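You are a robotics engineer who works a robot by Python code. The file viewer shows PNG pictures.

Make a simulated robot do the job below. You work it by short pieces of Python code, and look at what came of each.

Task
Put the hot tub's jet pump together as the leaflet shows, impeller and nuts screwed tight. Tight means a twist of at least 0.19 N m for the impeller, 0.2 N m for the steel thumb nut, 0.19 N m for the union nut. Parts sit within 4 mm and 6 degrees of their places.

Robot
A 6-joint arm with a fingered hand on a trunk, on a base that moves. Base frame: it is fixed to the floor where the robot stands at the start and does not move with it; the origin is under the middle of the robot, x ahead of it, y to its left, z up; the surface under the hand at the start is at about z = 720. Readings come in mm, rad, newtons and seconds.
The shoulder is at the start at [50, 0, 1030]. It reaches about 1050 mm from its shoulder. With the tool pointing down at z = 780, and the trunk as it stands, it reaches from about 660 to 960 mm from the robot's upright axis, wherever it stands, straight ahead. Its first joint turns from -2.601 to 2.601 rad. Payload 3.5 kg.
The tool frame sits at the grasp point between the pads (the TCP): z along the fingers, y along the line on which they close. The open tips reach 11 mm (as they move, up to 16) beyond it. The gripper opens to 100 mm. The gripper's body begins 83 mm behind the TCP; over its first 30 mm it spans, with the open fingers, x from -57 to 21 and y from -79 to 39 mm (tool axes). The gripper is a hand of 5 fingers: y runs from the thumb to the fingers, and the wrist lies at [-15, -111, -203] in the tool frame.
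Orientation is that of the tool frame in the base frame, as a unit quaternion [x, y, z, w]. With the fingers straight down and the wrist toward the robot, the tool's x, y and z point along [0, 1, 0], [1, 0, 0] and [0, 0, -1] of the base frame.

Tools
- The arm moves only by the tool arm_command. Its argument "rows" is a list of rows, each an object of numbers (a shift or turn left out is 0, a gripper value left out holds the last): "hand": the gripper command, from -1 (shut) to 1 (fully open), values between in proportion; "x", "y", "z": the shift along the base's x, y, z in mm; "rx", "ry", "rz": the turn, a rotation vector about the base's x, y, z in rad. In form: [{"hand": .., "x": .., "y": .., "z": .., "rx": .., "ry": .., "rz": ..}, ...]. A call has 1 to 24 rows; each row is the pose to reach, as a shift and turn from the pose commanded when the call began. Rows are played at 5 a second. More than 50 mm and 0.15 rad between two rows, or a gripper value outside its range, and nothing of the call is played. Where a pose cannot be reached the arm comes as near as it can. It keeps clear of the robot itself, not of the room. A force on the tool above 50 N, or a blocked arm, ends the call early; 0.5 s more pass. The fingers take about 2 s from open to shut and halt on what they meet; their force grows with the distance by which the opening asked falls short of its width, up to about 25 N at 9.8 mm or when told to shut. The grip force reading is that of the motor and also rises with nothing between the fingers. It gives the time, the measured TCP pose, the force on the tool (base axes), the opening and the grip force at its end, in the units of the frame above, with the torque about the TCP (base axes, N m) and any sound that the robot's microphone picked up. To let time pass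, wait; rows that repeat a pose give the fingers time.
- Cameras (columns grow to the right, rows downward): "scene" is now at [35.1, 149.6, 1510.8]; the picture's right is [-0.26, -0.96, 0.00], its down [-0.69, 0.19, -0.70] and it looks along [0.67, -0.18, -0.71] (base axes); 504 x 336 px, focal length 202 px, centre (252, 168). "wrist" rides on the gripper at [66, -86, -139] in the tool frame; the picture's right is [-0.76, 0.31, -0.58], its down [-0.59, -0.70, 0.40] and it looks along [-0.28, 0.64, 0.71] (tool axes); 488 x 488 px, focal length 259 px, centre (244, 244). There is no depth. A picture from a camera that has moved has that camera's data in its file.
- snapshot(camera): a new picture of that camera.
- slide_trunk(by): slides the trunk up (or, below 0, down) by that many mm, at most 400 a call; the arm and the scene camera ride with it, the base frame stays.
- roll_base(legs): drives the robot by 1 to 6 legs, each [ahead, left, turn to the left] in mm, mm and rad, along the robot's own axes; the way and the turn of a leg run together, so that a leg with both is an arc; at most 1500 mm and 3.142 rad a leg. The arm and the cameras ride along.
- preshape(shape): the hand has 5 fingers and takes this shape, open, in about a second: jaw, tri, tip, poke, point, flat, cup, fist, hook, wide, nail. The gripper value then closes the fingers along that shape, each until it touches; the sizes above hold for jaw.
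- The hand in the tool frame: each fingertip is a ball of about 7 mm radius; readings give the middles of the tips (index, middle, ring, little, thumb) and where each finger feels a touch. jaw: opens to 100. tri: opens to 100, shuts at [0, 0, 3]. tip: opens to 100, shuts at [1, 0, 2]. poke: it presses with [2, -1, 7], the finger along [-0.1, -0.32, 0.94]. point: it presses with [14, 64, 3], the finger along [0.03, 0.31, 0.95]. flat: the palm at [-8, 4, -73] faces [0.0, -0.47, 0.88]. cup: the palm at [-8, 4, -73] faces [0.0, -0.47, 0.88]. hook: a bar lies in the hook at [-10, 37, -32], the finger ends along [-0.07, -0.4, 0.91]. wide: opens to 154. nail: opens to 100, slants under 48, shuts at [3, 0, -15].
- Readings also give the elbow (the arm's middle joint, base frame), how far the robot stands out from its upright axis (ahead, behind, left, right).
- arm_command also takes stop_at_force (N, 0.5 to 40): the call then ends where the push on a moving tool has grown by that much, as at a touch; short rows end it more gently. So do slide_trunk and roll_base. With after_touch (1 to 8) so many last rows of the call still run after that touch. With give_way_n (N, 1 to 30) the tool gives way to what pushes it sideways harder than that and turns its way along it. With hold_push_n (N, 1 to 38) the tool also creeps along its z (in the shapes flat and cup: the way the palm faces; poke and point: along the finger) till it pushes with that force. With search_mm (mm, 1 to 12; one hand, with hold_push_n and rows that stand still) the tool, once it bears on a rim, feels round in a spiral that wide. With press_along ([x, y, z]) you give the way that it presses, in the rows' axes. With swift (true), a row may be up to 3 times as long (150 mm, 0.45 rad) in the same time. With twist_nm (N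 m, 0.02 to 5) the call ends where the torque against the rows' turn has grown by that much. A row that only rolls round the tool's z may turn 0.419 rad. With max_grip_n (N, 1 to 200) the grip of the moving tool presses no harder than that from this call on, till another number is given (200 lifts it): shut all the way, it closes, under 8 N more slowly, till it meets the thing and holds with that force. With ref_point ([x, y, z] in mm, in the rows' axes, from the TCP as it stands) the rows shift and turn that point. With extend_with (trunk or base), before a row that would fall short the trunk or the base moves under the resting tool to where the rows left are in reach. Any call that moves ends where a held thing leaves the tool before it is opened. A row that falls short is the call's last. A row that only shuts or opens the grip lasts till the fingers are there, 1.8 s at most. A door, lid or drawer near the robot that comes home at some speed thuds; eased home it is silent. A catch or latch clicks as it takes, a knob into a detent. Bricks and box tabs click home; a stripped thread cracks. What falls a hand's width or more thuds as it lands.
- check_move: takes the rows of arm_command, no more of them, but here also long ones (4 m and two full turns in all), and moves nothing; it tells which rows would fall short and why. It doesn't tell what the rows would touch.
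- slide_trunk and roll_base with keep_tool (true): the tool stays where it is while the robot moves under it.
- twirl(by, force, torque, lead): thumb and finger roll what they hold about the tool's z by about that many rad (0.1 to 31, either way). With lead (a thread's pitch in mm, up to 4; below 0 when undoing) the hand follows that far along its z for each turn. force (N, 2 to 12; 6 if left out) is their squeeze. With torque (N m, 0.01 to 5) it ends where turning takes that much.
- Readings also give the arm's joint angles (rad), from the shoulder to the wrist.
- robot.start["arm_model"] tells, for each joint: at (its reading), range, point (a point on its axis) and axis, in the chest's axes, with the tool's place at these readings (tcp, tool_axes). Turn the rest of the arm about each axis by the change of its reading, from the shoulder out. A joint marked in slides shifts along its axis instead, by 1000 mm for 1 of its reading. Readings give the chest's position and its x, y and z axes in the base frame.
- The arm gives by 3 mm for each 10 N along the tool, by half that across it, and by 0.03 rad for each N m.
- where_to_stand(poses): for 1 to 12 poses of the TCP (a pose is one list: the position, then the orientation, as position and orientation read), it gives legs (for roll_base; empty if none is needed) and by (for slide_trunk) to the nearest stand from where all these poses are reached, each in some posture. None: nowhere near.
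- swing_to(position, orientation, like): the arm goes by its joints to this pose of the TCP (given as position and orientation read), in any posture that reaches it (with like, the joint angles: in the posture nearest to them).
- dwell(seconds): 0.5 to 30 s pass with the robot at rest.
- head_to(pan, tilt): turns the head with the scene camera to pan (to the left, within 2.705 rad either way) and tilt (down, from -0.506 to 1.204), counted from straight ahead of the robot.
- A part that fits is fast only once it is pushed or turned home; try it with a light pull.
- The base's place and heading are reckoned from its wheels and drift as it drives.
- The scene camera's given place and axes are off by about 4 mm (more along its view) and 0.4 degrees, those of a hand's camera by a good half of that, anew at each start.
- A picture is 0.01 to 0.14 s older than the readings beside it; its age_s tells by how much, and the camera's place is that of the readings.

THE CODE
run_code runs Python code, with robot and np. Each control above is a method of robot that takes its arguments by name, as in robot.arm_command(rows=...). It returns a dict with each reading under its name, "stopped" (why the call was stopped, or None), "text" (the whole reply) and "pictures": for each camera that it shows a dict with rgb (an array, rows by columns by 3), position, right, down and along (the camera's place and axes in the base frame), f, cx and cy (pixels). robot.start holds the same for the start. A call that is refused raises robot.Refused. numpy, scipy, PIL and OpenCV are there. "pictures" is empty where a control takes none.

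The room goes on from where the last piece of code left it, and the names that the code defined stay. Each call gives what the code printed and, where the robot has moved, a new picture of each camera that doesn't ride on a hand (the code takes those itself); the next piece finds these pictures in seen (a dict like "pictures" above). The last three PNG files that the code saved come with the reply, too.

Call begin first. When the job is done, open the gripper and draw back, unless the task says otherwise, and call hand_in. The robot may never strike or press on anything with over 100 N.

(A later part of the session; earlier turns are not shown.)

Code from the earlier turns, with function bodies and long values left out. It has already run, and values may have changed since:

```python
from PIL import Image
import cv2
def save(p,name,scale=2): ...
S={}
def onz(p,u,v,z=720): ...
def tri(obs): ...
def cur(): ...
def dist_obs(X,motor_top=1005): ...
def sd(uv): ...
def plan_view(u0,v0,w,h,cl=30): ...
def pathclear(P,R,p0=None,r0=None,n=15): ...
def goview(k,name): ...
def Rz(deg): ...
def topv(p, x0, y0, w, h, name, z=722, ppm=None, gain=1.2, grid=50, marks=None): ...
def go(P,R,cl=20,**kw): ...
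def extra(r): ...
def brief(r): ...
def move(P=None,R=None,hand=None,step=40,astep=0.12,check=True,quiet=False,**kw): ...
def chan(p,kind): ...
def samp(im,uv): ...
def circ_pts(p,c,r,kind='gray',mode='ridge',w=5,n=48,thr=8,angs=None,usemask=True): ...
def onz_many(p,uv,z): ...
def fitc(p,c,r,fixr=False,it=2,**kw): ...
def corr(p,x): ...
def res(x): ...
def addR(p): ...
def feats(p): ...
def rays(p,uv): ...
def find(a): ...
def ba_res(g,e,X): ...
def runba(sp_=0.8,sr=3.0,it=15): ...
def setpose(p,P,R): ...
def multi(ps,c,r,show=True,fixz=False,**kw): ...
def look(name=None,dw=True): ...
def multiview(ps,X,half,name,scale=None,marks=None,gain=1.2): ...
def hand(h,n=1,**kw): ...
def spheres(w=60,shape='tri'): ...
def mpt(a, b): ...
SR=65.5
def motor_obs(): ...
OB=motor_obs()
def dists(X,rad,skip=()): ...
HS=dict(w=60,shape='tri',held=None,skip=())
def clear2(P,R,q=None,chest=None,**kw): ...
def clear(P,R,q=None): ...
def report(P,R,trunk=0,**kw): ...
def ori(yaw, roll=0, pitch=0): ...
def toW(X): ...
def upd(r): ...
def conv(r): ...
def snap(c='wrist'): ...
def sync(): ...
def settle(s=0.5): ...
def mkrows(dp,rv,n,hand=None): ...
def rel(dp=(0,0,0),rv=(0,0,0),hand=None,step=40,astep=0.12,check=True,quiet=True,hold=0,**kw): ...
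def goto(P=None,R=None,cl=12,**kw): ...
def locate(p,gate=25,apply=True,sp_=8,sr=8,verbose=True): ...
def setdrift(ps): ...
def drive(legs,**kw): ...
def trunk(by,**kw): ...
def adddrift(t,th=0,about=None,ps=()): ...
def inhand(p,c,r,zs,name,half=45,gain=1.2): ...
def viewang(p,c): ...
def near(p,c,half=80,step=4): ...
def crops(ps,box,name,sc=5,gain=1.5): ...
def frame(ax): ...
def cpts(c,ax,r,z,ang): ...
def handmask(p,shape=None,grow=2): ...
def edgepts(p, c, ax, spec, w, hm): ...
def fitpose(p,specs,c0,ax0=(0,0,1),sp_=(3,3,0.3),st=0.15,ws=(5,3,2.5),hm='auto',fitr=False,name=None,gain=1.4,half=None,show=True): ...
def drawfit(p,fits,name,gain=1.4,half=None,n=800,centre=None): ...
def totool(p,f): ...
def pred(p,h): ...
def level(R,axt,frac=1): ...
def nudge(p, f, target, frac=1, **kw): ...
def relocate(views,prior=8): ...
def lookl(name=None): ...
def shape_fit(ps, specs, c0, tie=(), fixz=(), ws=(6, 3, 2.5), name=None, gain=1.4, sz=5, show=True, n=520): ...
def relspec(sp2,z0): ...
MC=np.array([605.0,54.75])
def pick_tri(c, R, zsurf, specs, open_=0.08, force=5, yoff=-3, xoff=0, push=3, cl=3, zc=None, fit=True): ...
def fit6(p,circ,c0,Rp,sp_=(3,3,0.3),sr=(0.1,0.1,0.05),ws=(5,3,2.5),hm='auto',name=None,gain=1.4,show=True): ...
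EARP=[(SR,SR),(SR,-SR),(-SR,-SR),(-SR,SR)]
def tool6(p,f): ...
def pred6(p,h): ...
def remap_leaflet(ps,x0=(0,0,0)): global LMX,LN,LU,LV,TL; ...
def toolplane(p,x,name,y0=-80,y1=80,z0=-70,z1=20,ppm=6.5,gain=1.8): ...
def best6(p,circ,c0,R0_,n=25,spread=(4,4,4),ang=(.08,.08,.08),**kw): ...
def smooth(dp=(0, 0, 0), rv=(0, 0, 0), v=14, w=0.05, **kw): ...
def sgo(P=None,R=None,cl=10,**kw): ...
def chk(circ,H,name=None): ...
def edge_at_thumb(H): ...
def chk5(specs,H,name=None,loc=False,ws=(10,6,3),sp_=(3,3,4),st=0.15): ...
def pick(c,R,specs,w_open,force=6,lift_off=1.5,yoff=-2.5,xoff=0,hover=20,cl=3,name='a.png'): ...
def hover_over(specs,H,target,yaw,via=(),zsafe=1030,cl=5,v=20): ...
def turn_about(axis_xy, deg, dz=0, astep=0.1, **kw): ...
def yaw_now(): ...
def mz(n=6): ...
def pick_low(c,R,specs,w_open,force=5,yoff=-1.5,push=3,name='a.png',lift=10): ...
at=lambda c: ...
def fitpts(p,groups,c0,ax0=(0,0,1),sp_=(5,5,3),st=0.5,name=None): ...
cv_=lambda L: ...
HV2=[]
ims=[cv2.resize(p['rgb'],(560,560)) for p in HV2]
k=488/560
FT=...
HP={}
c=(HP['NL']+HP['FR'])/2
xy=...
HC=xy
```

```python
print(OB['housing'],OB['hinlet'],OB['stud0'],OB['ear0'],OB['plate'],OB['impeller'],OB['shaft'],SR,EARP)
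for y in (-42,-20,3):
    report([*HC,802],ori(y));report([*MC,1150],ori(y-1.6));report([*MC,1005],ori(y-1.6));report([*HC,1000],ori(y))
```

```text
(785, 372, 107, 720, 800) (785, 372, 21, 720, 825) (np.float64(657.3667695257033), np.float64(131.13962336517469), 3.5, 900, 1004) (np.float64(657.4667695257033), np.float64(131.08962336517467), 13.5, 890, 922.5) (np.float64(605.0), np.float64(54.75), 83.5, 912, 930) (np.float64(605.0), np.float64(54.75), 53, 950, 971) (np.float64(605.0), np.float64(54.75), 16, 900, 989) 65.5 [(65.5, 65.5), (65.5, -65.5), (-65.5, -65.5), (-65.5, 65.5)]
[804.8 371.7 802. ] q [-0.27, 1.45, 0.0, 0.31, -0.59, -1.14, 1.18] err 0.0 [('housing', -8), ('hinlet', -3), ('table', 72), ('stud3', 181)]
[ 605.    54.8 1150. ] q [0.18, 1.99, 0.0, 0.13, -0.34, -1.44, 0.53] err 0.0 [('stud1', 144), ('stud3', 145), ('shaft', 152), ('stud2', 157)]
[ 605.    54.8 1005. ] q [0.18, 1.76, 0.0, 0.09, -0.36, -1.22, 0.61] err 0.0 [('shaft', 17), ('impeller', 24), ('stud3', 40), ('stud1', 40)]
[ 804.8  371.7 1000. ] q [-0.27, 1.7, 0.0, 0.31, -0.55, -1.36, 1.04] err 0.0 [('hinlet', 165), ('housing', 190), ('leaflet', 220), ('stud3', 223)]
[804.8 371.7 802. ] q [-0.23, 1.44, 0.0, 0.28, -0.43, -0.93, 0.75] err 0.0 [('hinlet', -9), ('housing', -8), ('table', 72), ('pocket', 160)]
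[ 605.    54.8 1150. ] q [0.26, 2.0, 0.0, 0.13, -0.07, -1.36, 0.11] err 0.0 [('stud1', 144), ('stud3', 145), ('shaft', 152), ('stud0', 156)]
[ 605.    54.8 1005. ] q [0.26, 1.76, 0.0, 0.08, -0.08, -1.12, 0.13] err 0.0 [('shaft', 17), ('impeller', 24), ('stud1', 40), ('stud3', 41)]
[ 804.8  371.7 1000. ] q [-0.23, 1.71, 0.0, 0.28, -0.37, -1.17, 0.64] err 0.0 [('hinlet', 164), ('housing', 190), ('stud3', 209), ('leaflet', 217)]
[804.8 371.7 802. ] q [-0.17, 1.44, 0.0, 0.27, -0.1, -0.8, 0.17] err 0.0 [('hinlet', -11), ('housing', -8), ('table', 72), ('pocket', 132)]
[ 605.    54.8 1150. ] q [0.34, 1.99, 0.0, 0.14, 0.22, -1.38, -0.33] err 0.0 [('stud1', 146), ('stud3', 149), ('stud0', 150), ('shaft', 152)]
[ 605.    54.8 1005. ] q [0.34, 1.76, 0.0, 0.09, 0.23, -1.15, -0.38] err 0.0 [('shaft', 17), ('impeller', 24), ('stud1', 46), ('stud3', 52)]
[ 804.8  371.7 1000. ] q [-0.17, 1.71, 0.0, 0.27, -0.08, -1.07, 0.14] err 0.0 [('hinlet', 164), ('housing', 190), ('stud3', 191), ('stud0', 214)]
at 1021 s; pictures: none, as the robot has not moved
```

```python
HOc=[(0,0,82.8,67,'all',180,'gray',0),(0,0,17.6,94.8,'all',180,'gray',1),(-54.8,0,4.2,76.5,'all',180,'gray',1)]+[(a,b,3.8,67,'all',180,'gray',1) for a,b in EARP]+[(a,b,13.1,67,'near',80,'gray',0) for a,b in EARP]
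OB['housing']=(*HC,107,720,788);OB['hinlet']=(*HC,22,720,816)
Rg=ori(-45);hand(0.25,2,max_grip_n=200);HS['w']=62
P=np.r_[HC,0]-Rg.apply([-0.5,-2.5,0]);P[2]=870
goto(P,Rg);P[2]=832;goto(P,Rg,cl=None);p=look()
f=fit6(p,HOc,[*HC,720.5],Rz(12.1),sp_=(3,3,1),sr=(.005,.005,.05),name='a.png',gain=1.2);print(tool6(p,f)[0])
```

```text
c [804.79, 371.77, 718.98] tilt [0.03, 0.2] yaw 12.13 360 / 430 0.26
[ -0.7  -2.6 112.8]
at 1025 s; pictures: scene, a.png
```

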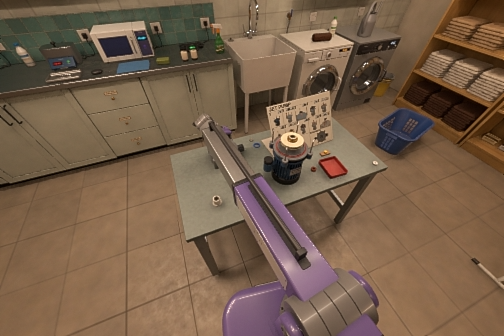

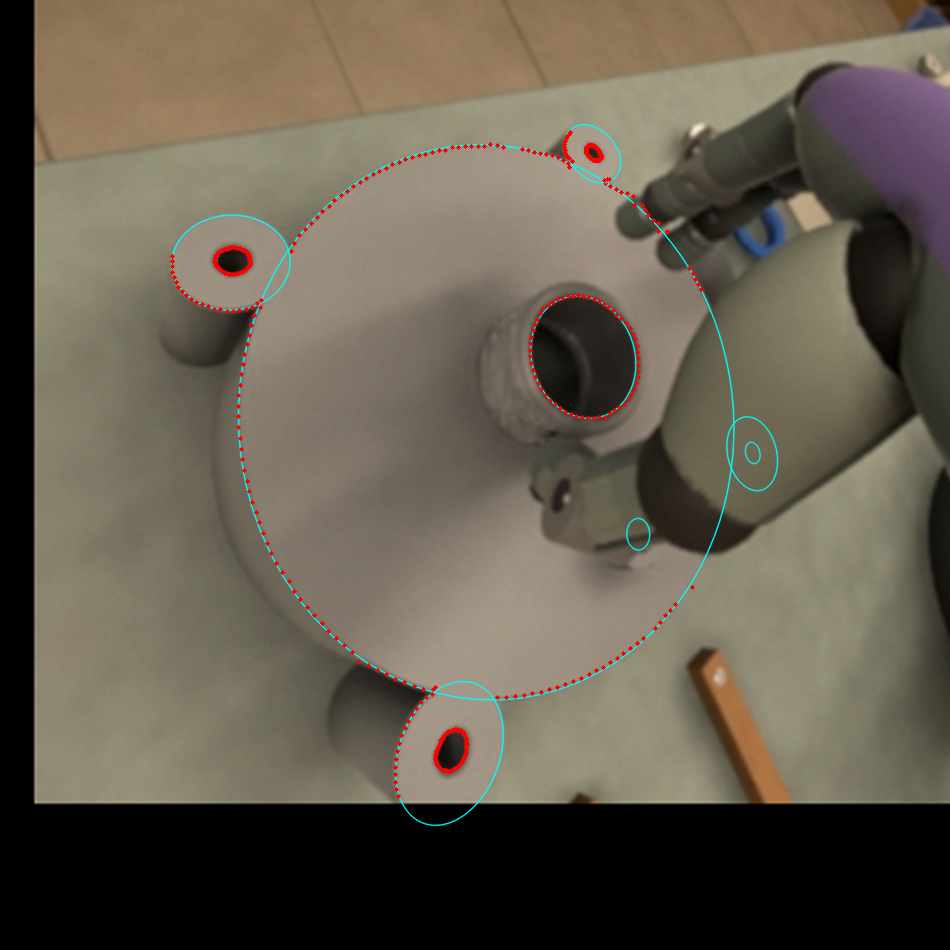

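```python
rel([0,0,-26],step=5,stop_at_force=3)
r=rel([0,0,-10],step=0.8,stop_at_force=2.5);print('touch z',r['position'][2])
rel([0,0,2]);settle()
hand(-1,5,max_grip_n=200);p=look();brief(S['r'])
f=fit6(p,HOc,[*HC,720.5],Rz(12.1),sp_=(3,3,1),sr=(.02,.02,.05));H=tool6(p,f);print(H[0])
smooth([0,0,12],v=3)
p,f,H=chk(HOc,H,name='a.png');print(mz(3))
p,f,H=chk(HOc,H)
```

```text
t 1029.7 pos [807.  370.3 800. ] F [0.0, -0.1, 1.7] M [0.0, 0.04, 0.02] w 63.1 g 0.2 stop stopped in row 11: the force on the tool changed by as much as was asked; the commanded pose now lies on the row's line, as far along as the tool got ['touch: [-, -, -, -, [3.7, -42.3, 12.4]]', "stopped in row 11: the force on the tool changed by as much as was asked; the commanded pose now lies on the row's line, as far along as the tool got"]
touch z 800.0
t 1033.7 pos [806.8 370.3 801.9] F [-0.6, -2.84, 0.28] M [0.01, 0.02, -0.04] w 30.0 g 24.9 stop None ['touch: [[8.7, 18.5, 3.4], [-7.0, 17.5, 3.9], -, -, [0.8, -24.5, 3.1]]']
c [804.44, 371.86, 719.16] tilt [0.18, 0.4] yaw 12.15 322 / 391 0.27
[-0.2 -2.8 81.8]
c [807.22, 374.55, 730.29] tilt [-0.87, -0.06] yaw 8.8 337 / 400 0.3
  in hand [3.06, -2.53, 82.37] turn [-0.6  1.2  3.4] [0.09, 0.12, -8.6] 29.4 25.1 ['touch: [[9.3, 18.6, 3.8], [-6.4, 16.3, 3.8], -, -, [3.7, -25.3, 2.3]]']
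(array([-0.,  0., -0.]), array([-0.2,  0.1, -8.7]))
c [805.75, 373.39, 729.95] tilt [-0.52, -0.01] yaw 10.94 336 / 402 0.33
  in hand [1.11, -2.78, 82.61] turn [ 0.2 -0.3 -2.1] [0.12, 0.23, -8.44] 28.2 25.4 ['touch: [[7.7, 18.2, 3.6], [-7.5, 17.5, 4.1], -, -, [0.9, -25.0, 2.7]]']
at 1038 s; pictures: scene, a.png
```

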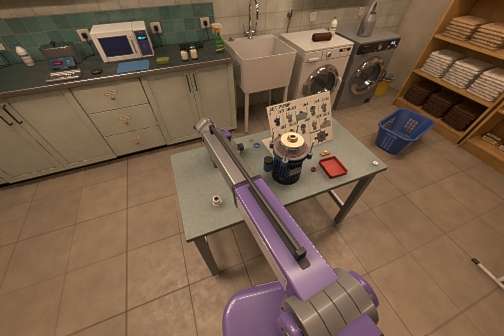

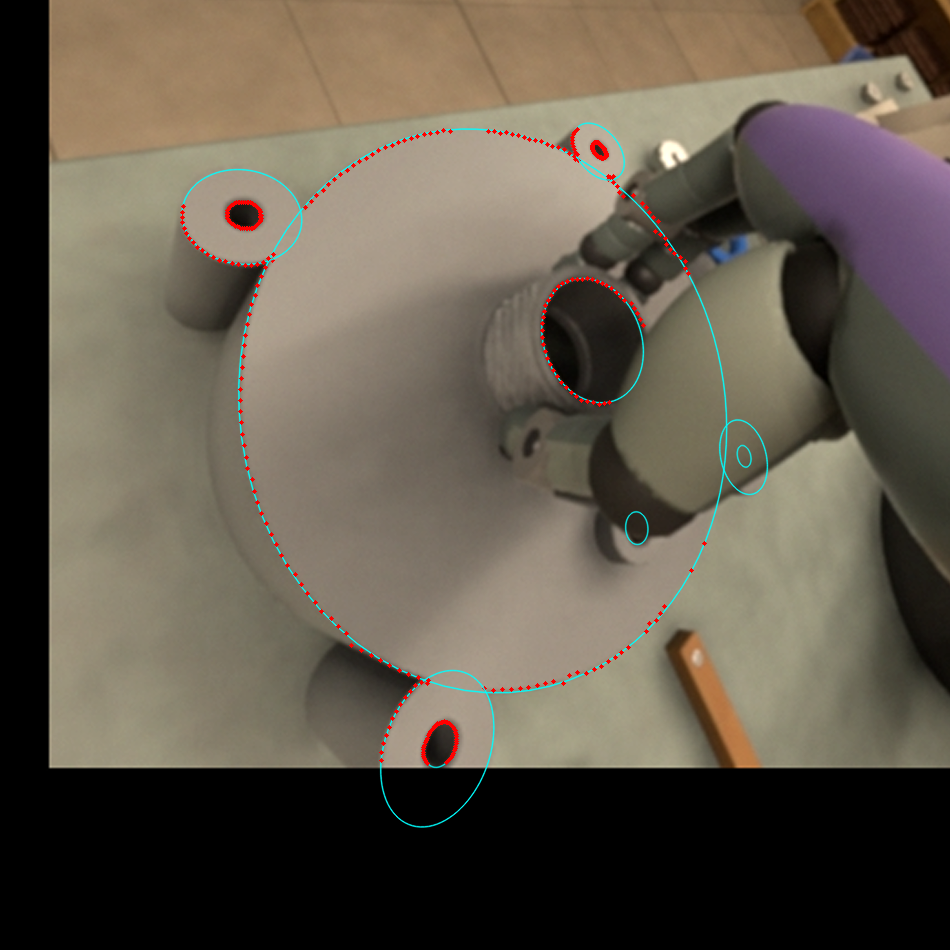

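```python
for i in range(7):
    upd(robot.dwell(seconds=1.5));print(round(S['r']['time'],1),end=' ');p,f,H=chk(HOc,H)
```

```text
1039.3 c [805.82, 373.52, 730.03] tilt [-0.54, -0.1] yaw 10.91 327 / 397 0.26
  in hand [1.26, -2.83, 82.53] turn [0.  0.1 0. ] [-0.26, 0.21, -8.53] 28.2 24.9 ['touch: [[7.6, 18.4, 3.9], [-7.7, 16.7, 3.3], -, -, [1.1, -25.2, 3.2]]']
1041.3 c [805.89, 373.6, 729.96] tilt [-0.6, -0.16] yaw 10.93 325 / 396 0.26
  in hand [1.36, -2.83, 82.59] turn [ 0.   0.1 -0. ] [0.03, 0.43, -8.33] 28.2 24.9 ['touch: [[7.9, 17.7, 4.3], [-6.8, 16.6, 3.6], -, -, [1.4, -24.5, 2.9]]']
1043.3 c [806.34, 374.22, 730.02] tilt [-0.64, -0.29] yaw 11.73 335 / 397 0.26
  in hand [2.18, -2.91, 82.54] turn [ 0.1  0.1 -0.8] [0.27, 0.03, -8.83] 27.7 25.0 ['touch: [[9.4, 17.2, 4.1], [-5.5, 17.2, 4.1], -, -, [1.6, -25.3, 2.6]]']
1045.4 c [806.18, 374.46, 730.52] tilt [-0.69, -0.2] yaw 9.89 337 / 398 0.26
  in hand [2.89, -2.82, 82.66] turn [-0.1 -0.   1.8] [0.08, 0.24, -8.51] 27.7 25.4 ['touch: [[9.1, 17.4, 3.2], [-5.8, 16.4, 4.1], -, -, [3.0, -25.8, 2.9]]']
1047.4 c [805.97, 374.23, 730.53] tilt [-0.75, -0.44] yaw 9.5 340 / 400 0.27
  in hand [2.63, -2.87, 82.59] turn [0.1 0.2 0.4] [-0.02, 0.05, -8.79] 28.2 25.2 ['touch: [[7.8, 18.0, 3.8], [-5.9, 16.3, 4.4], -, -, [2.9, -25.2, 3.0]]']
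1049.4 c [805.52, 374.21, 730.57] tilt [-0.75, -0.5] yaw 12.24 338 / 399 0.27
  in hand [2.29, -3.1, 82.55] turn [ 0.   0.  -2.7] [0.21, -0.18, -8.79] 28.0 25.0 ['touch: [[8.1, 16.5, 3.7], [-4.7, 16.7, 4.0], -, -, [0.8, -26.0, 3.6]]']
1051.4 c [805.91, 374.55, 730.44] tilt [-0.49, -0.1] yaw 11.57 339 / 397 0.26
  in hand [2.87, -3.11, 82.69] turn [-0.1 -0.5  0.7] [-0.08, -0.03, -8.79] 26.9 25.1 ['touch: [[10.2, 17.0, 3.6], [-4.9, 16.1, 3.4], -, -, [2.5, -26.4, 3.3]]']
at 1052 s; pictures: scene
```

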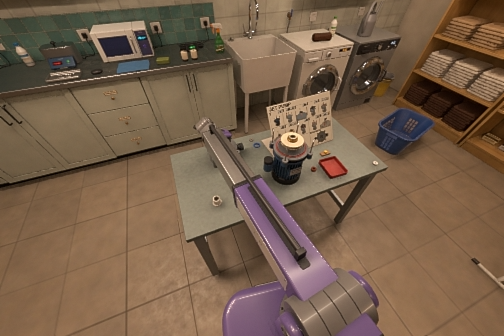

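```python
def setdown(maxd=16,F=6):
    r=rel([0,0,-maxd],step=0.8,stop_at_force=F);settle();return r
setdown(16,7);brief(S['r']);hand(0.25,4);settle()
def regrip(force,yoff=-2.7,xoff=0.0,zt=81.8):
    p=look();f=fit6(p,HOc,[*HC,720],Rz(12),sp_=(4,4,2),sr=(.005,.005,.05),ws=(8,5,3,2.5));h=tool6(p,f)[0]
    rel(p['Rt'].apply(h-[xoff,yoff,zt]));settle()
    hand(-1,5,max_grip_n=force);p=look();brief(S['r'])
    f=fit6(p,HOc,f['c'],f['R'],sp_=(3,3,1),sr=(.02,.02,.05));H=tool6(p,f);print(H[0]);return H
def watch(H,n=8,dt=0.5):
    for i in range(n):
        if dt: upd(robot.dwell(seconds=dt))
        p=look(dw=False);f=fit6(p,HOc,*pred6(p,H),sp_=(1.5,1.5,1.5),sr=(.1,.1,.1),ws=(7,4,2.5),show=False);H=tool6(p,f);r=S['r']
        print(round(r['time'],1),H[0].round(1),'yaw',round(f['yaw'],1),'tilt',np.degrees(f['ax'][:2]).round(1),r['gripper_width'],r['grip_force'],round(r['ft_force'][2],1),np.array(r['fingertips'])[[0,1,4]].round(1).tolist())
    return H
H=regrip(20);smooth([0,0,8],v=2);H=watch(H,14)
```

```text
t 1056.2 pos [806.7 370.7 802.5] F [-0.5, 0.8, -7.4] M [-0.04, -0.02, -0.07] w 29.1 g 25.0 stop stopped in row 19: the force on the tool changed by as much as was asked; the commanded pose now lies on the row's line, as far along as the tool got ['touch: [[7.4, 16.8, 3.4], [-7.3, 16.4, 4.5], -, -, [1.1, -25.1, 3.9]]', "stopped in row 19: the force on the tool changed by as much as was asked; the commanded pose now lies on the row's line, as far along as the tool got"]
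t 1056.7 pos [806.7 370.7 802.5] F [0.25, 0.15, -6.3] M [-0.04, 0.01, -0.05] w 29.1 g 24.9 stop None ['touch: [[7.4, 16.9, 4.3], [-8.1, 16.3, 4.0], -, -, [-0.1, -25.3, 3.2]]']
c [804.02, 373.02, 719.98] tilt [0.1, 0.26] yaw 11.33 324 / 393 0.34
t 1063.8 pos [806.4 370.6 802. ] F [0.24, -0.7, 0.16] M [0.05, 0.03, 0.05] w 32.2 g 20.2 stop None ['touch: [[7.8, 17.1, 3.8], [-8.4, 17.3, 4.7], -, -, [0.6, -24.7, 2.7]]']
c [804.11, 372.94, 719.99] tilt [0.05, 0.33] yaw 11.29 312 / 386 0.27
[ 0.2 -3.  81.9]
1066.0 [ 1.5 -2.9 82.7] yaw 9.6 tilt [-0.3  0.1] 31.1 19.8 -8.6 [[9.4, 21.9, 4.6], [-9.1, 20.7, 4.2], [0.4, -29.3, 2.7]]
1066.5 [ 1.9 -3.  82.8] yaw 9.5 tilt [-0.6 -0.2] 31.1 20.1 -8.6 [[9.4, 21.9, 4.6], [-9.1, 20.7, 4.2], [0.4, -29.3, 2.7]]
1067.0 [ 1.6 -2.9 82.8] yaw 9.6 tilt [-0.4  0. ] 31.1 20.0 -8.9 [[9.4, 21.9, 4.6], [-9.1, 20.7, 4.2], [0.4, -29.3, 2.7]]
1067.5 [ 1.5 -3.1 82.8] yaw 10.3 tilt [-0.4 -0.2] 30.4 19.7 -9.6 [[9.4, 21.9, 4.6], [-9.1, 20.7, 4.2], [0.4, -29.3, 2.7]]
1068.0 [ 1.7 -3.1 82.8] yaw 10.3 tilt [-0.5 -0.3] 30.4 20.0 -7.6 [[9.4, 21.9, 4.6], [-9.1, 20.7, 4.2], [0.4, -29.3, 2.7]]
1068.5 [ 1.4 -3.  82.7] yaw 10.3 tilt [-0.4 -0.1] 30.4 19.8 -9.0 [[9.4, 21.9, 4.6], [-9.1, 20.7, 4.2], [0.4, -29.3, 2.7]]
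1069.0 [ 1.5 -3.1 82.7] yaw 10.3 tilt [-0.4 -0.2] 30.4 20.6 -7.9 [[9.4, 21.9, 4.6], [-9.1, 20.7, 4.2], [0.4, -29.3, 2.7]]
1069.5 [ 1.5 -3.1 82.7] yaw 10.3 tilt [-0.4 -0.2] 30.4 19.6 -8.8 [[9.4, 21.9, 4.6], [-9.1, 20.7, 4.2], [0.4, -29.3, 2.7]]
1070.0 [ 1.6 -3.1 82.7] yaw 10.3 tilt [-0.4 -0.2] 30.4 19.8 -8.0 [[9.4, 21.9, 4.6], [-9.1, 20.7, 4.2], [0.4, -29.3, 2.7]]
1070.6 [ 1.6 -3.1 82.8] yaw 10.3 tilt [-0.4 -0.2] 30.4 20.2 -9.0 [[9.4, 21.9, 4.6], [-9.1, 20.7, 4.2], [0.4, -29.3, 2.7]]
1071.1 [ 1.6 -3.1 82.7] yaw 10.3 tilt [-0.4 -0.2] 30.4 20.2 -9.2 [[9.4, 21.9, 4.6], [-9.1, 20.7, 4.2], [0.4, -29.3, 2.7]]
1071.6 [ 1.7 -3.1 82.8] yaw 10.4 tilt [-0.5 -0.3] 30.4 20.3 -9.2 [[9.4, 21.9, 4.6], [-9.1, 20.7, 4.2], [0.4, -29.3, 2.7]]
1072.1 [ 1.6 -3.1 82.7] yaw 10.3 tilt [-0.4 -0.2] 30.4 20.0 -8.9 [[9.4, 21.9, 4.6], [-9.1, 20.7, 4.2], [0.4, -29.3, 2.7]]
1072.6 [ 1.7 -3.1 82.8] yaw 10.3 tilt [-0.5 -0.3] 30.4 19.8 -9.3 [[9.4, 21.9, 4.6], [-9.1, 20.7, 4.2], [0.4, -29.3, 2.7]]
at 1073 s; pictures: scene
```

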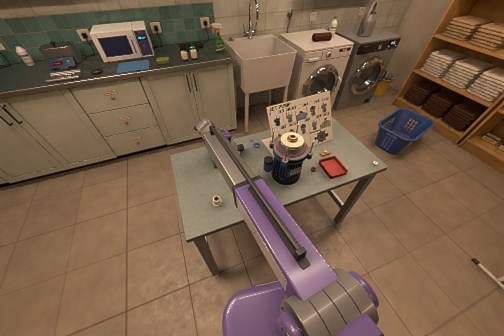

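```python
smooth([-30,70,3],v=12);H=watch(H,1,0)
smooth([0,0,20],v=8);H=watch(H,1,0)
smooth([30,-70,-20],v=12);H=watch(H,3,0.5);print(extra(S['r']))
```

```text
1074.9 [ 0.9 -3.3 83. ] yaw 10.0 tilt [-0.1 -0. ] 29.5 20.1 -8.6 [[8.6, 21.9, 4.3], [-9.1, 20.7, 4.2], [0.4, -29.3, 2.7]]
1076.1 [ 0.3 -3.3 83.1] yaw 10.0 tilt [0.2 0.3] 29.5 19.8 -8.6 [[8.6, 21.9, 4.3], [-9.1, 20.7, 4.2], [0.4, -29.3, 2.7]]
1079.0 [ 0.8 -3.2 83.1] yaw 11.7 tilt [-0.1  0.2] 29.1 19.9 -7.6 [[8.8, 22.0, 3.5], [-7.6, 21.3, 3.3], [-1.6, -30.5, 2.6]]
1079.5 [ 0.9 -3.3 83.2] yaw 11.6 tilt [-0.2  0.1] 29.1 19.8 -9.2 [[8.8, 22.0, 3.5], [-7.6, 21.3, 3.3], [-1.6, -30.5, 2.6]]
1080.0 [ 1.5 -3.3 83.2] yaw 11.1 tilt [-0.3 -0.1] 29.2 20.0 -8.8 [[8.8, 22.0, 3.5], [-7.6, 21.3, 3.3], [-1.6, -30.5, 2.6]]
['touch: [[7.9, 17.7, 3.8], [-7.2, 17.9, 4.2], -, -, [0.4, -24.8, 3.6]]']
at 1080 s; pictures: scene
```

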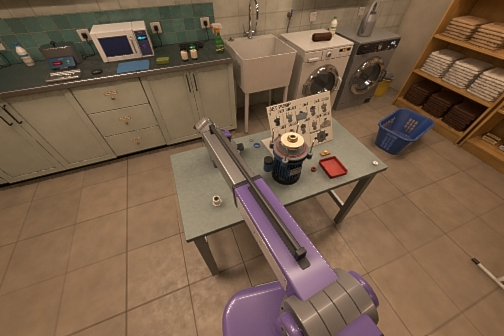

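```python
del OB['housing'],OB['hinlet'];HS['w']=44
smooth([-60,-30,150],v=14);H=watch(H,1,0);assert H[0][2]<86 and abs(H[0][0])<5
smooth([-40,-40,150],v=14);H=watch(H,1,0);assert H[0][2]<87 and abs(H[0][0])<5
Rt=ori(-45);P=np.r_[MC,1035]-Rt.apply(H[0]);print(S['cp'],P)
sgo((S['cp']+P)/2,Rt,v=14);H=watch(H,1,0)
sgo(P,Rt,v=14)
p=look();print(locate(p,sp_=0.8,sr=1.5,gate=8));f=fit6(p,HOc,*pred6(p,H),sp_=(1.5,1.5,1.5),sr=(.1,.1,.1),ws=(7,4,2.5),name='a.png');H=tool6(p,f);print(H[0]);save(p,'b.png')
```

```text
1084.0 [ 1.9 -3.2 83.3] yaw 10.9 tilt [-0.4 -0. ] 28.9 20.1 -8.4 [[8.8, 22.0, 3.5], [-7.6, 21.3, 3.3], [-1.6, -30.5, 2.6]]
1088.0 [ 1.7 -3.1 83.5] yaw 9.9 tilt [-0.2  0.4] 29.1 20.2 -9.2 [[8.8, 22.0, 3.5], [-8.3, 20.6, 4.2], [-0.2, -29.9, 3.1]]
[ 706.7  301.  1113.3] [ 606.    51.4 1118.5]
1091.3 [ 2.2 -3.2 83.5] yaw 9.9 tilt [-0.4  0.1] 29.1 19.8 -9.0 [[8.8, 22.0, 3.5], [-8.3, 20.6, 4.2], [-0.2, -29.9, 3.1]]
locate 151 / 157 d [ 1.   0.1 -0.2  0.3  1.3  0.9] sig [0.3 0.1 0.4]
(array([ 607.5,   50. , 1117.9]), Rotation.from_matrix(array([[ 0.7,  0.7, -0. ],
                            [ 0.7, -0.7,  0. ],
                            [-0. , -0. , -1. ]])), array([ 1. ,  0.1, -0.2,  0.3,  1.3,  0.9]), np.int64(151))
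c [606.85, 54.08, 1034.36] tilt [-0.38, -0.02] yaw 9.87 342 / 405 0.27
[ 2.4 -3.3 83.5]
at 1096 s; pictures: scene, a.png, b.png
```

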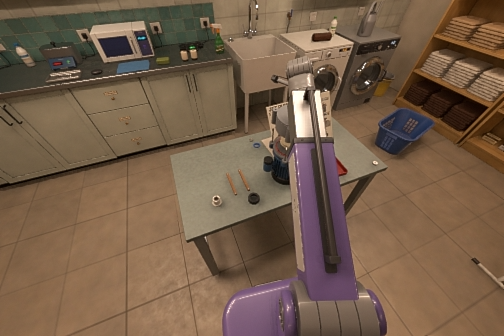

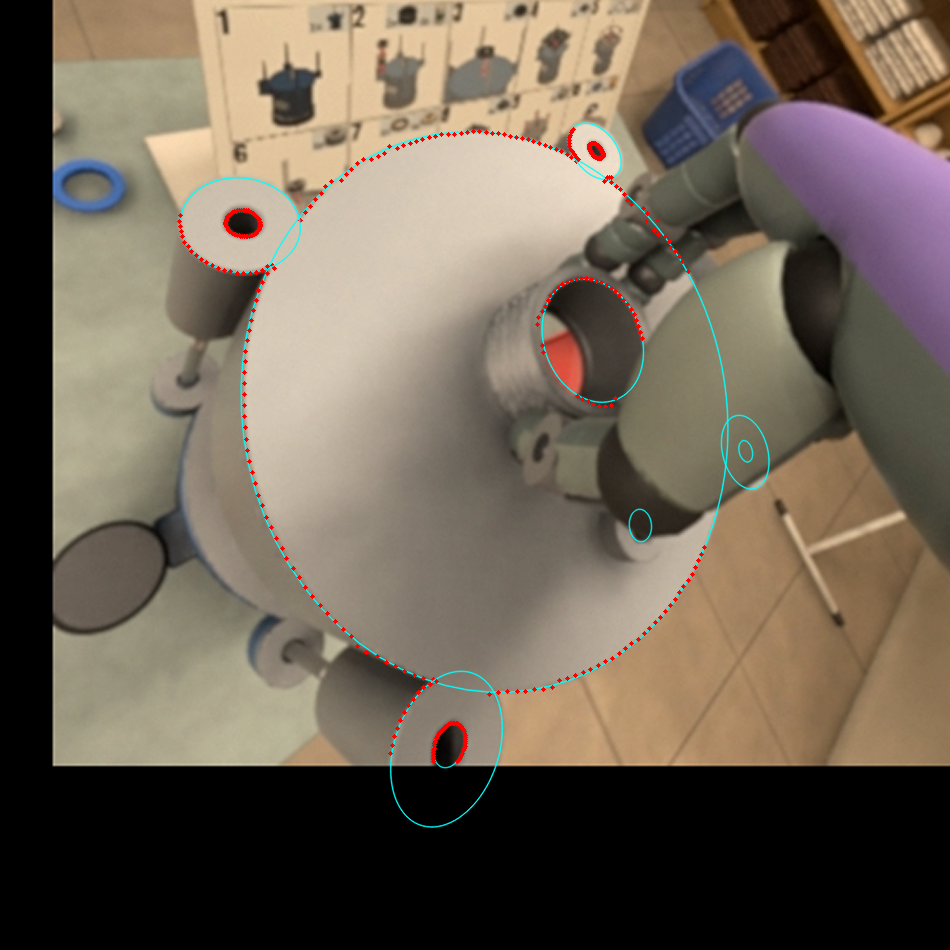

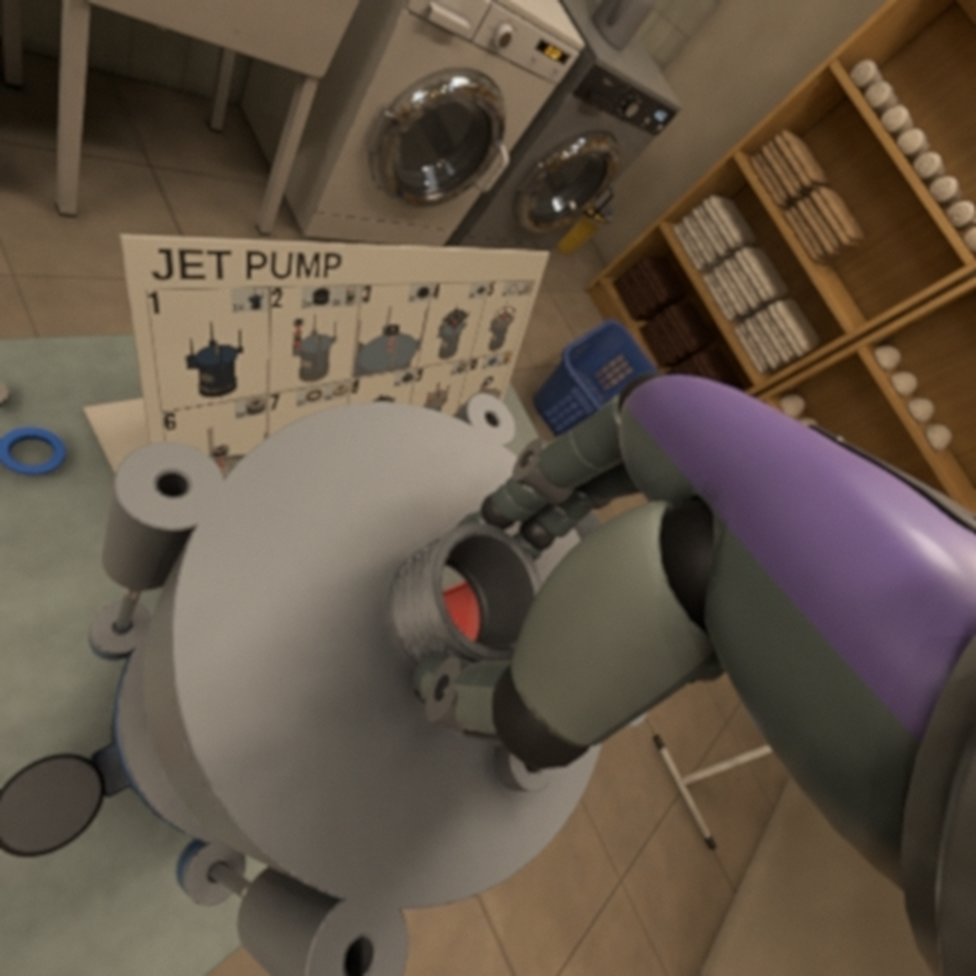

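```python
def see6(H,name=None):
    p=lookl();f=fit6(p,HOc,*pred6(p,H),sp_=(1.5,1.5,1.5),sr=(.1,.1,.1),ws=(7,4,2.5),name=name);H=tool6(p,f);print('   ',H[0].round(1),S['r']['mean force']);return p,f,H
def align6(p,f,z,yaw=10.55,v=5):
    dR=Rz(yaw)*f['R'].inv();off=f['c']-p['Pt'];dp=np.r_[MC,z]-dR.apply(off)-p['Pt'];print('    move',dp.round(1),np.degrees(dR.as_rotvec()).round(2))
    return smooth(dp,dR.as_rotvec(),v=v,w=0.01)
align6(p,f,1012);p,f,H=see6(H)
align6(p,f,1007);p,f,H=see6(H,'a.png')
```

```text
move [ -1.2   0.7 -22.4] [-0.   0.4  0.7]
c [605.78, 55.74, 1011.99] tilt [-0.43, -0.03] yaw 10.87 350 / 402 0.25
    [ 2.6 -3.2 83.6] [0.55, 0.28, -8.53]
    move [-0.2 -0.9 -5. ] [-0.   0.4 -0.3]
c [604.9, 54.23, 1006.53] tilt [0.26, 0.01] yaw 10.33 349 / 405 0.25
    [ 2.4 -3.2 83.6] [-0.23, 0.3, -8.51]
at 1099 s; pictures: scene, a.png
```

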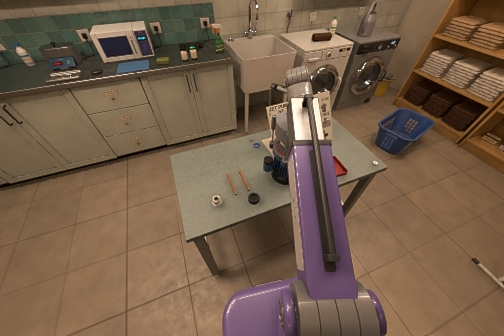

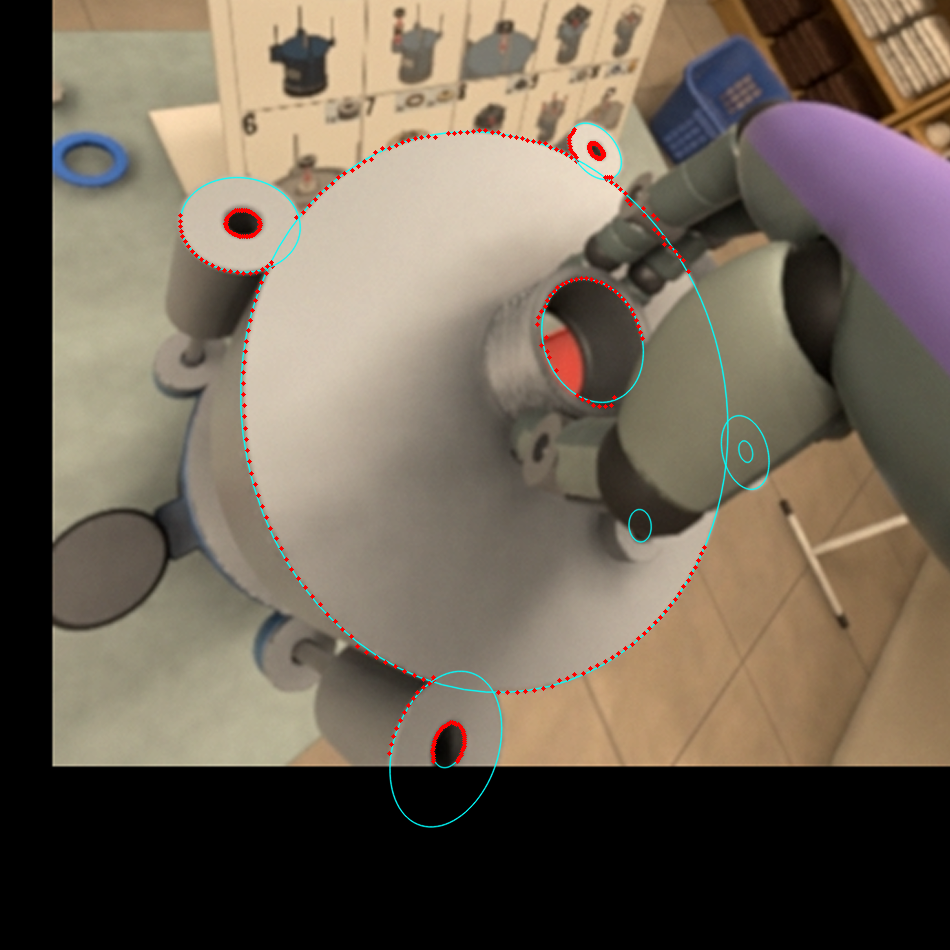

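```python
rel([0.1,0.4,0],[0,0,0.003])
r=rel([0,0,-12],step=0.8,stop_at_force=3.5);brief(r)
p,f,H=see6(H,'a.png')
```

```text
t 1103.2 pos [ 605.1   52.3 1080.9] F [-0.5, -0.4, -8.2] M [0.0, 0.03, 0.0] w 29.4 g 19.9 stop None ['touch: [[7.1, 17.4, 4.0], [-6.1, 16.0, 3.9], -, -, [-0.4, -25.3, 3.0]]']
c [604.15, 54.4, 995.65] tilt [-0.24, -0.16] yaw 10.46 348 / 409 0.25
    [ 2.3 -3.  83.7] [-0.06, 0.48, -8.83]
at 1104 s; pictures: scene, a.png
```

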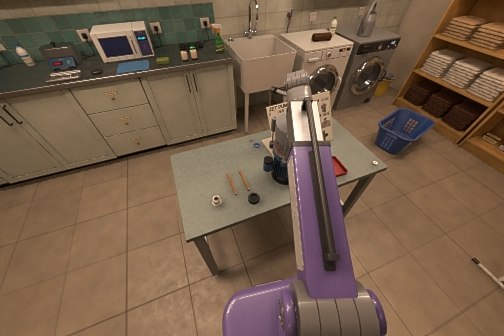

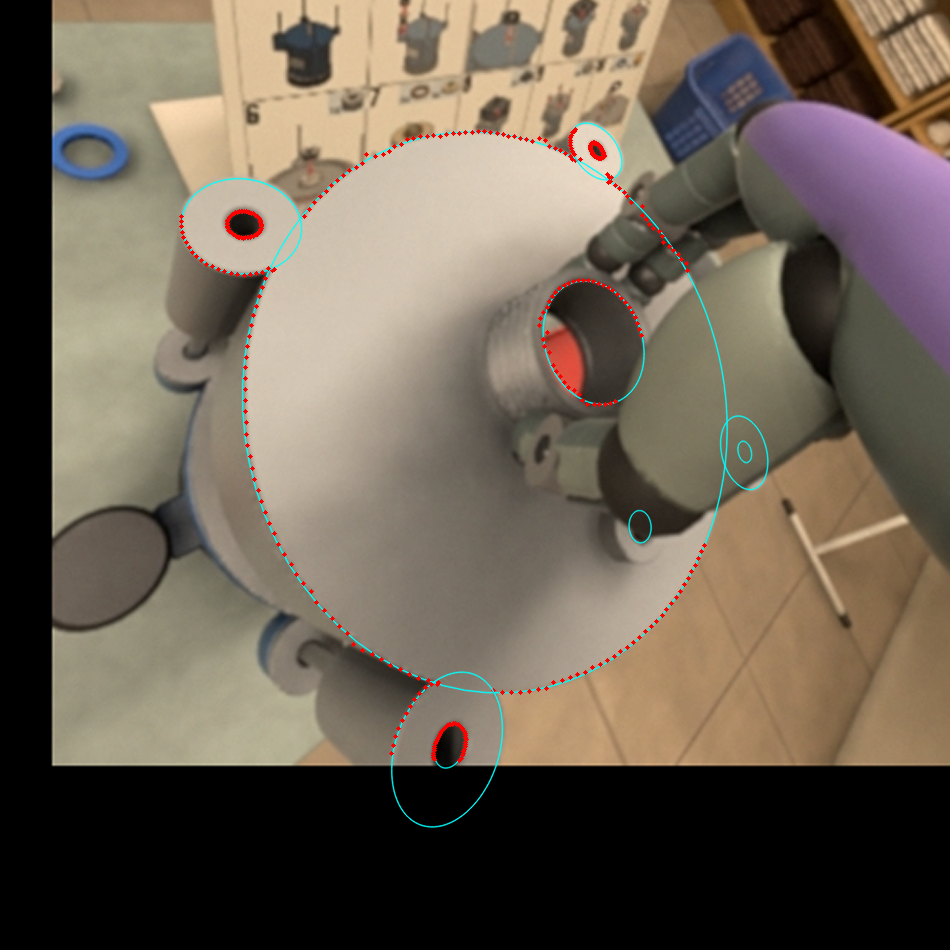

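```python
for i in range(3):
    r=rel([0.2 if i==0 else 0,0,-21],step=1.5,stop_at_force=5);p,f,H=see6(H)
    if r['stopped']: break
if not r['stopped']:
    r=rel([0,0,-14],step=0.7,stop_at_force=9);p,f,H=see6(H,'a.png')
```

```text
c [604.64, 55.34, 973.97] tilt [-0.19, -0.14] yaw 10.48 357 / 414 0.25
    [ 3.  -2.8 83.9] [-0.37, 0.02, -8.69]
c [605.52, 55.09, 952.49] tilt [-0.62, -0.34] yaw 10.09 374 / 419 0.25
    [ 3.6 -2.6 83.9] [0.35, -0.21, -8.79]
c [605.57, 54.49, 931.66] tilt [-0.29, 0.05] yaw 10.0 277 / 403 0.37
    [ 3.1 -2.4 84.4] [0.38, -0.07, -9.07]
t 1118.3 pos [ 604.5   52.1 1012. ] F [-0.4, -2.5, -2.7] M [-0.04, -0.04, -0.05] w 23.1 g 20.0 stop stopped in row 14: the force on the tool changed by as much as was asked; the commanded pose now lies on the row's line, as far along as the tool got ['touch: [[9.4, 18.9, 3.7], [-7.7, 15.6, 5.0], -, -, [-1.2, -23.7, 2.2]]', "stopped in row 14: the force on the tool changed by as much as was asked; the commanded pose now lies on the row's line, as far along as the tool got"]
c [605.77, 55.12, 923.84] tilt [0.02, 0.56] yaw 10.58 292 / 427 0.49
    [ 4.1 -2.  87.4] [-1.11, -2.7, -3.29]
at 1119 s; pictures: scene, a.png
```

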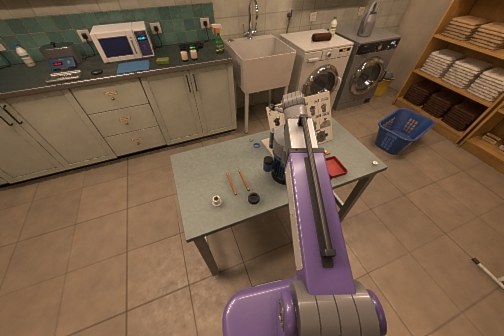

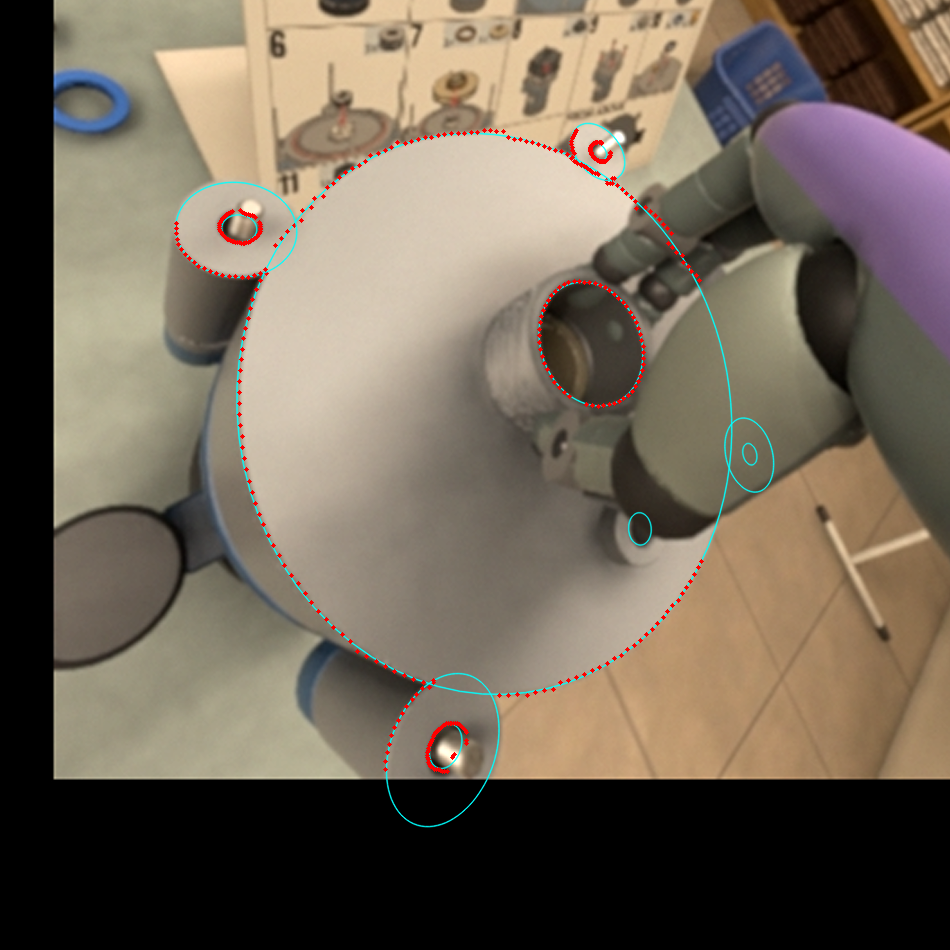

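```python
hand(0.25,5,max_grip_n=200);settle();sync();brief(S['r']);HS['w']=62
rel([0,0,45],step=6,stop_at_force=4)
OB['housing']=(*MC,83.5,912,991);OB['hinlet']=(*MC,22,900,1019);OB['boss']=(*mpt(-54.8,0)[:2],9.5,900,1000.5)
for i,(a,b) in enumerate(EARP): OB['ear%d'%i]=(*mpt(a,b)[:2],13.5,890,991)
OB['outlet']=(*mpt(0,-105)[:2],25,930,980)
p=lookl();f=fit6(p,HOc,[*MC,923.5],Rz(10.5),sp_=(2,2,2),sr=(.05,.05,.05));ps=[p]
goto([560,60,1075],ori(-20),cl=5);ps.append(lookl('a.png'));f=fit6(ps[-1],HOc,[*MC,923.5],Rz(10.5),sp_=(2,2,2),sr=(.05,.05,.05))
goto([590,260,1060],ori(-60),cl=5);goto([600,260,900],ori(-70),cl=5);ps.append(lookl('b.png'))
```

```text
t 1123.0 pos [ 603.6   52.5 1011.5] F [0.03, -0.1, 0.18] M [0.0, 0.0, 0.02] w 63.5 g 0.1 stop None []
c [605.91, 54.69, 923.26] tilt [-0.0, 0.67] yaw 10.7 317 / 446 0.39
c [604.9, 55.67, 924.59] tilt [0.33, 0.31] yaw 10.65 383 / 533 0.42
few 2
at 1133 s; pictures: scene, a.png, b.png
```

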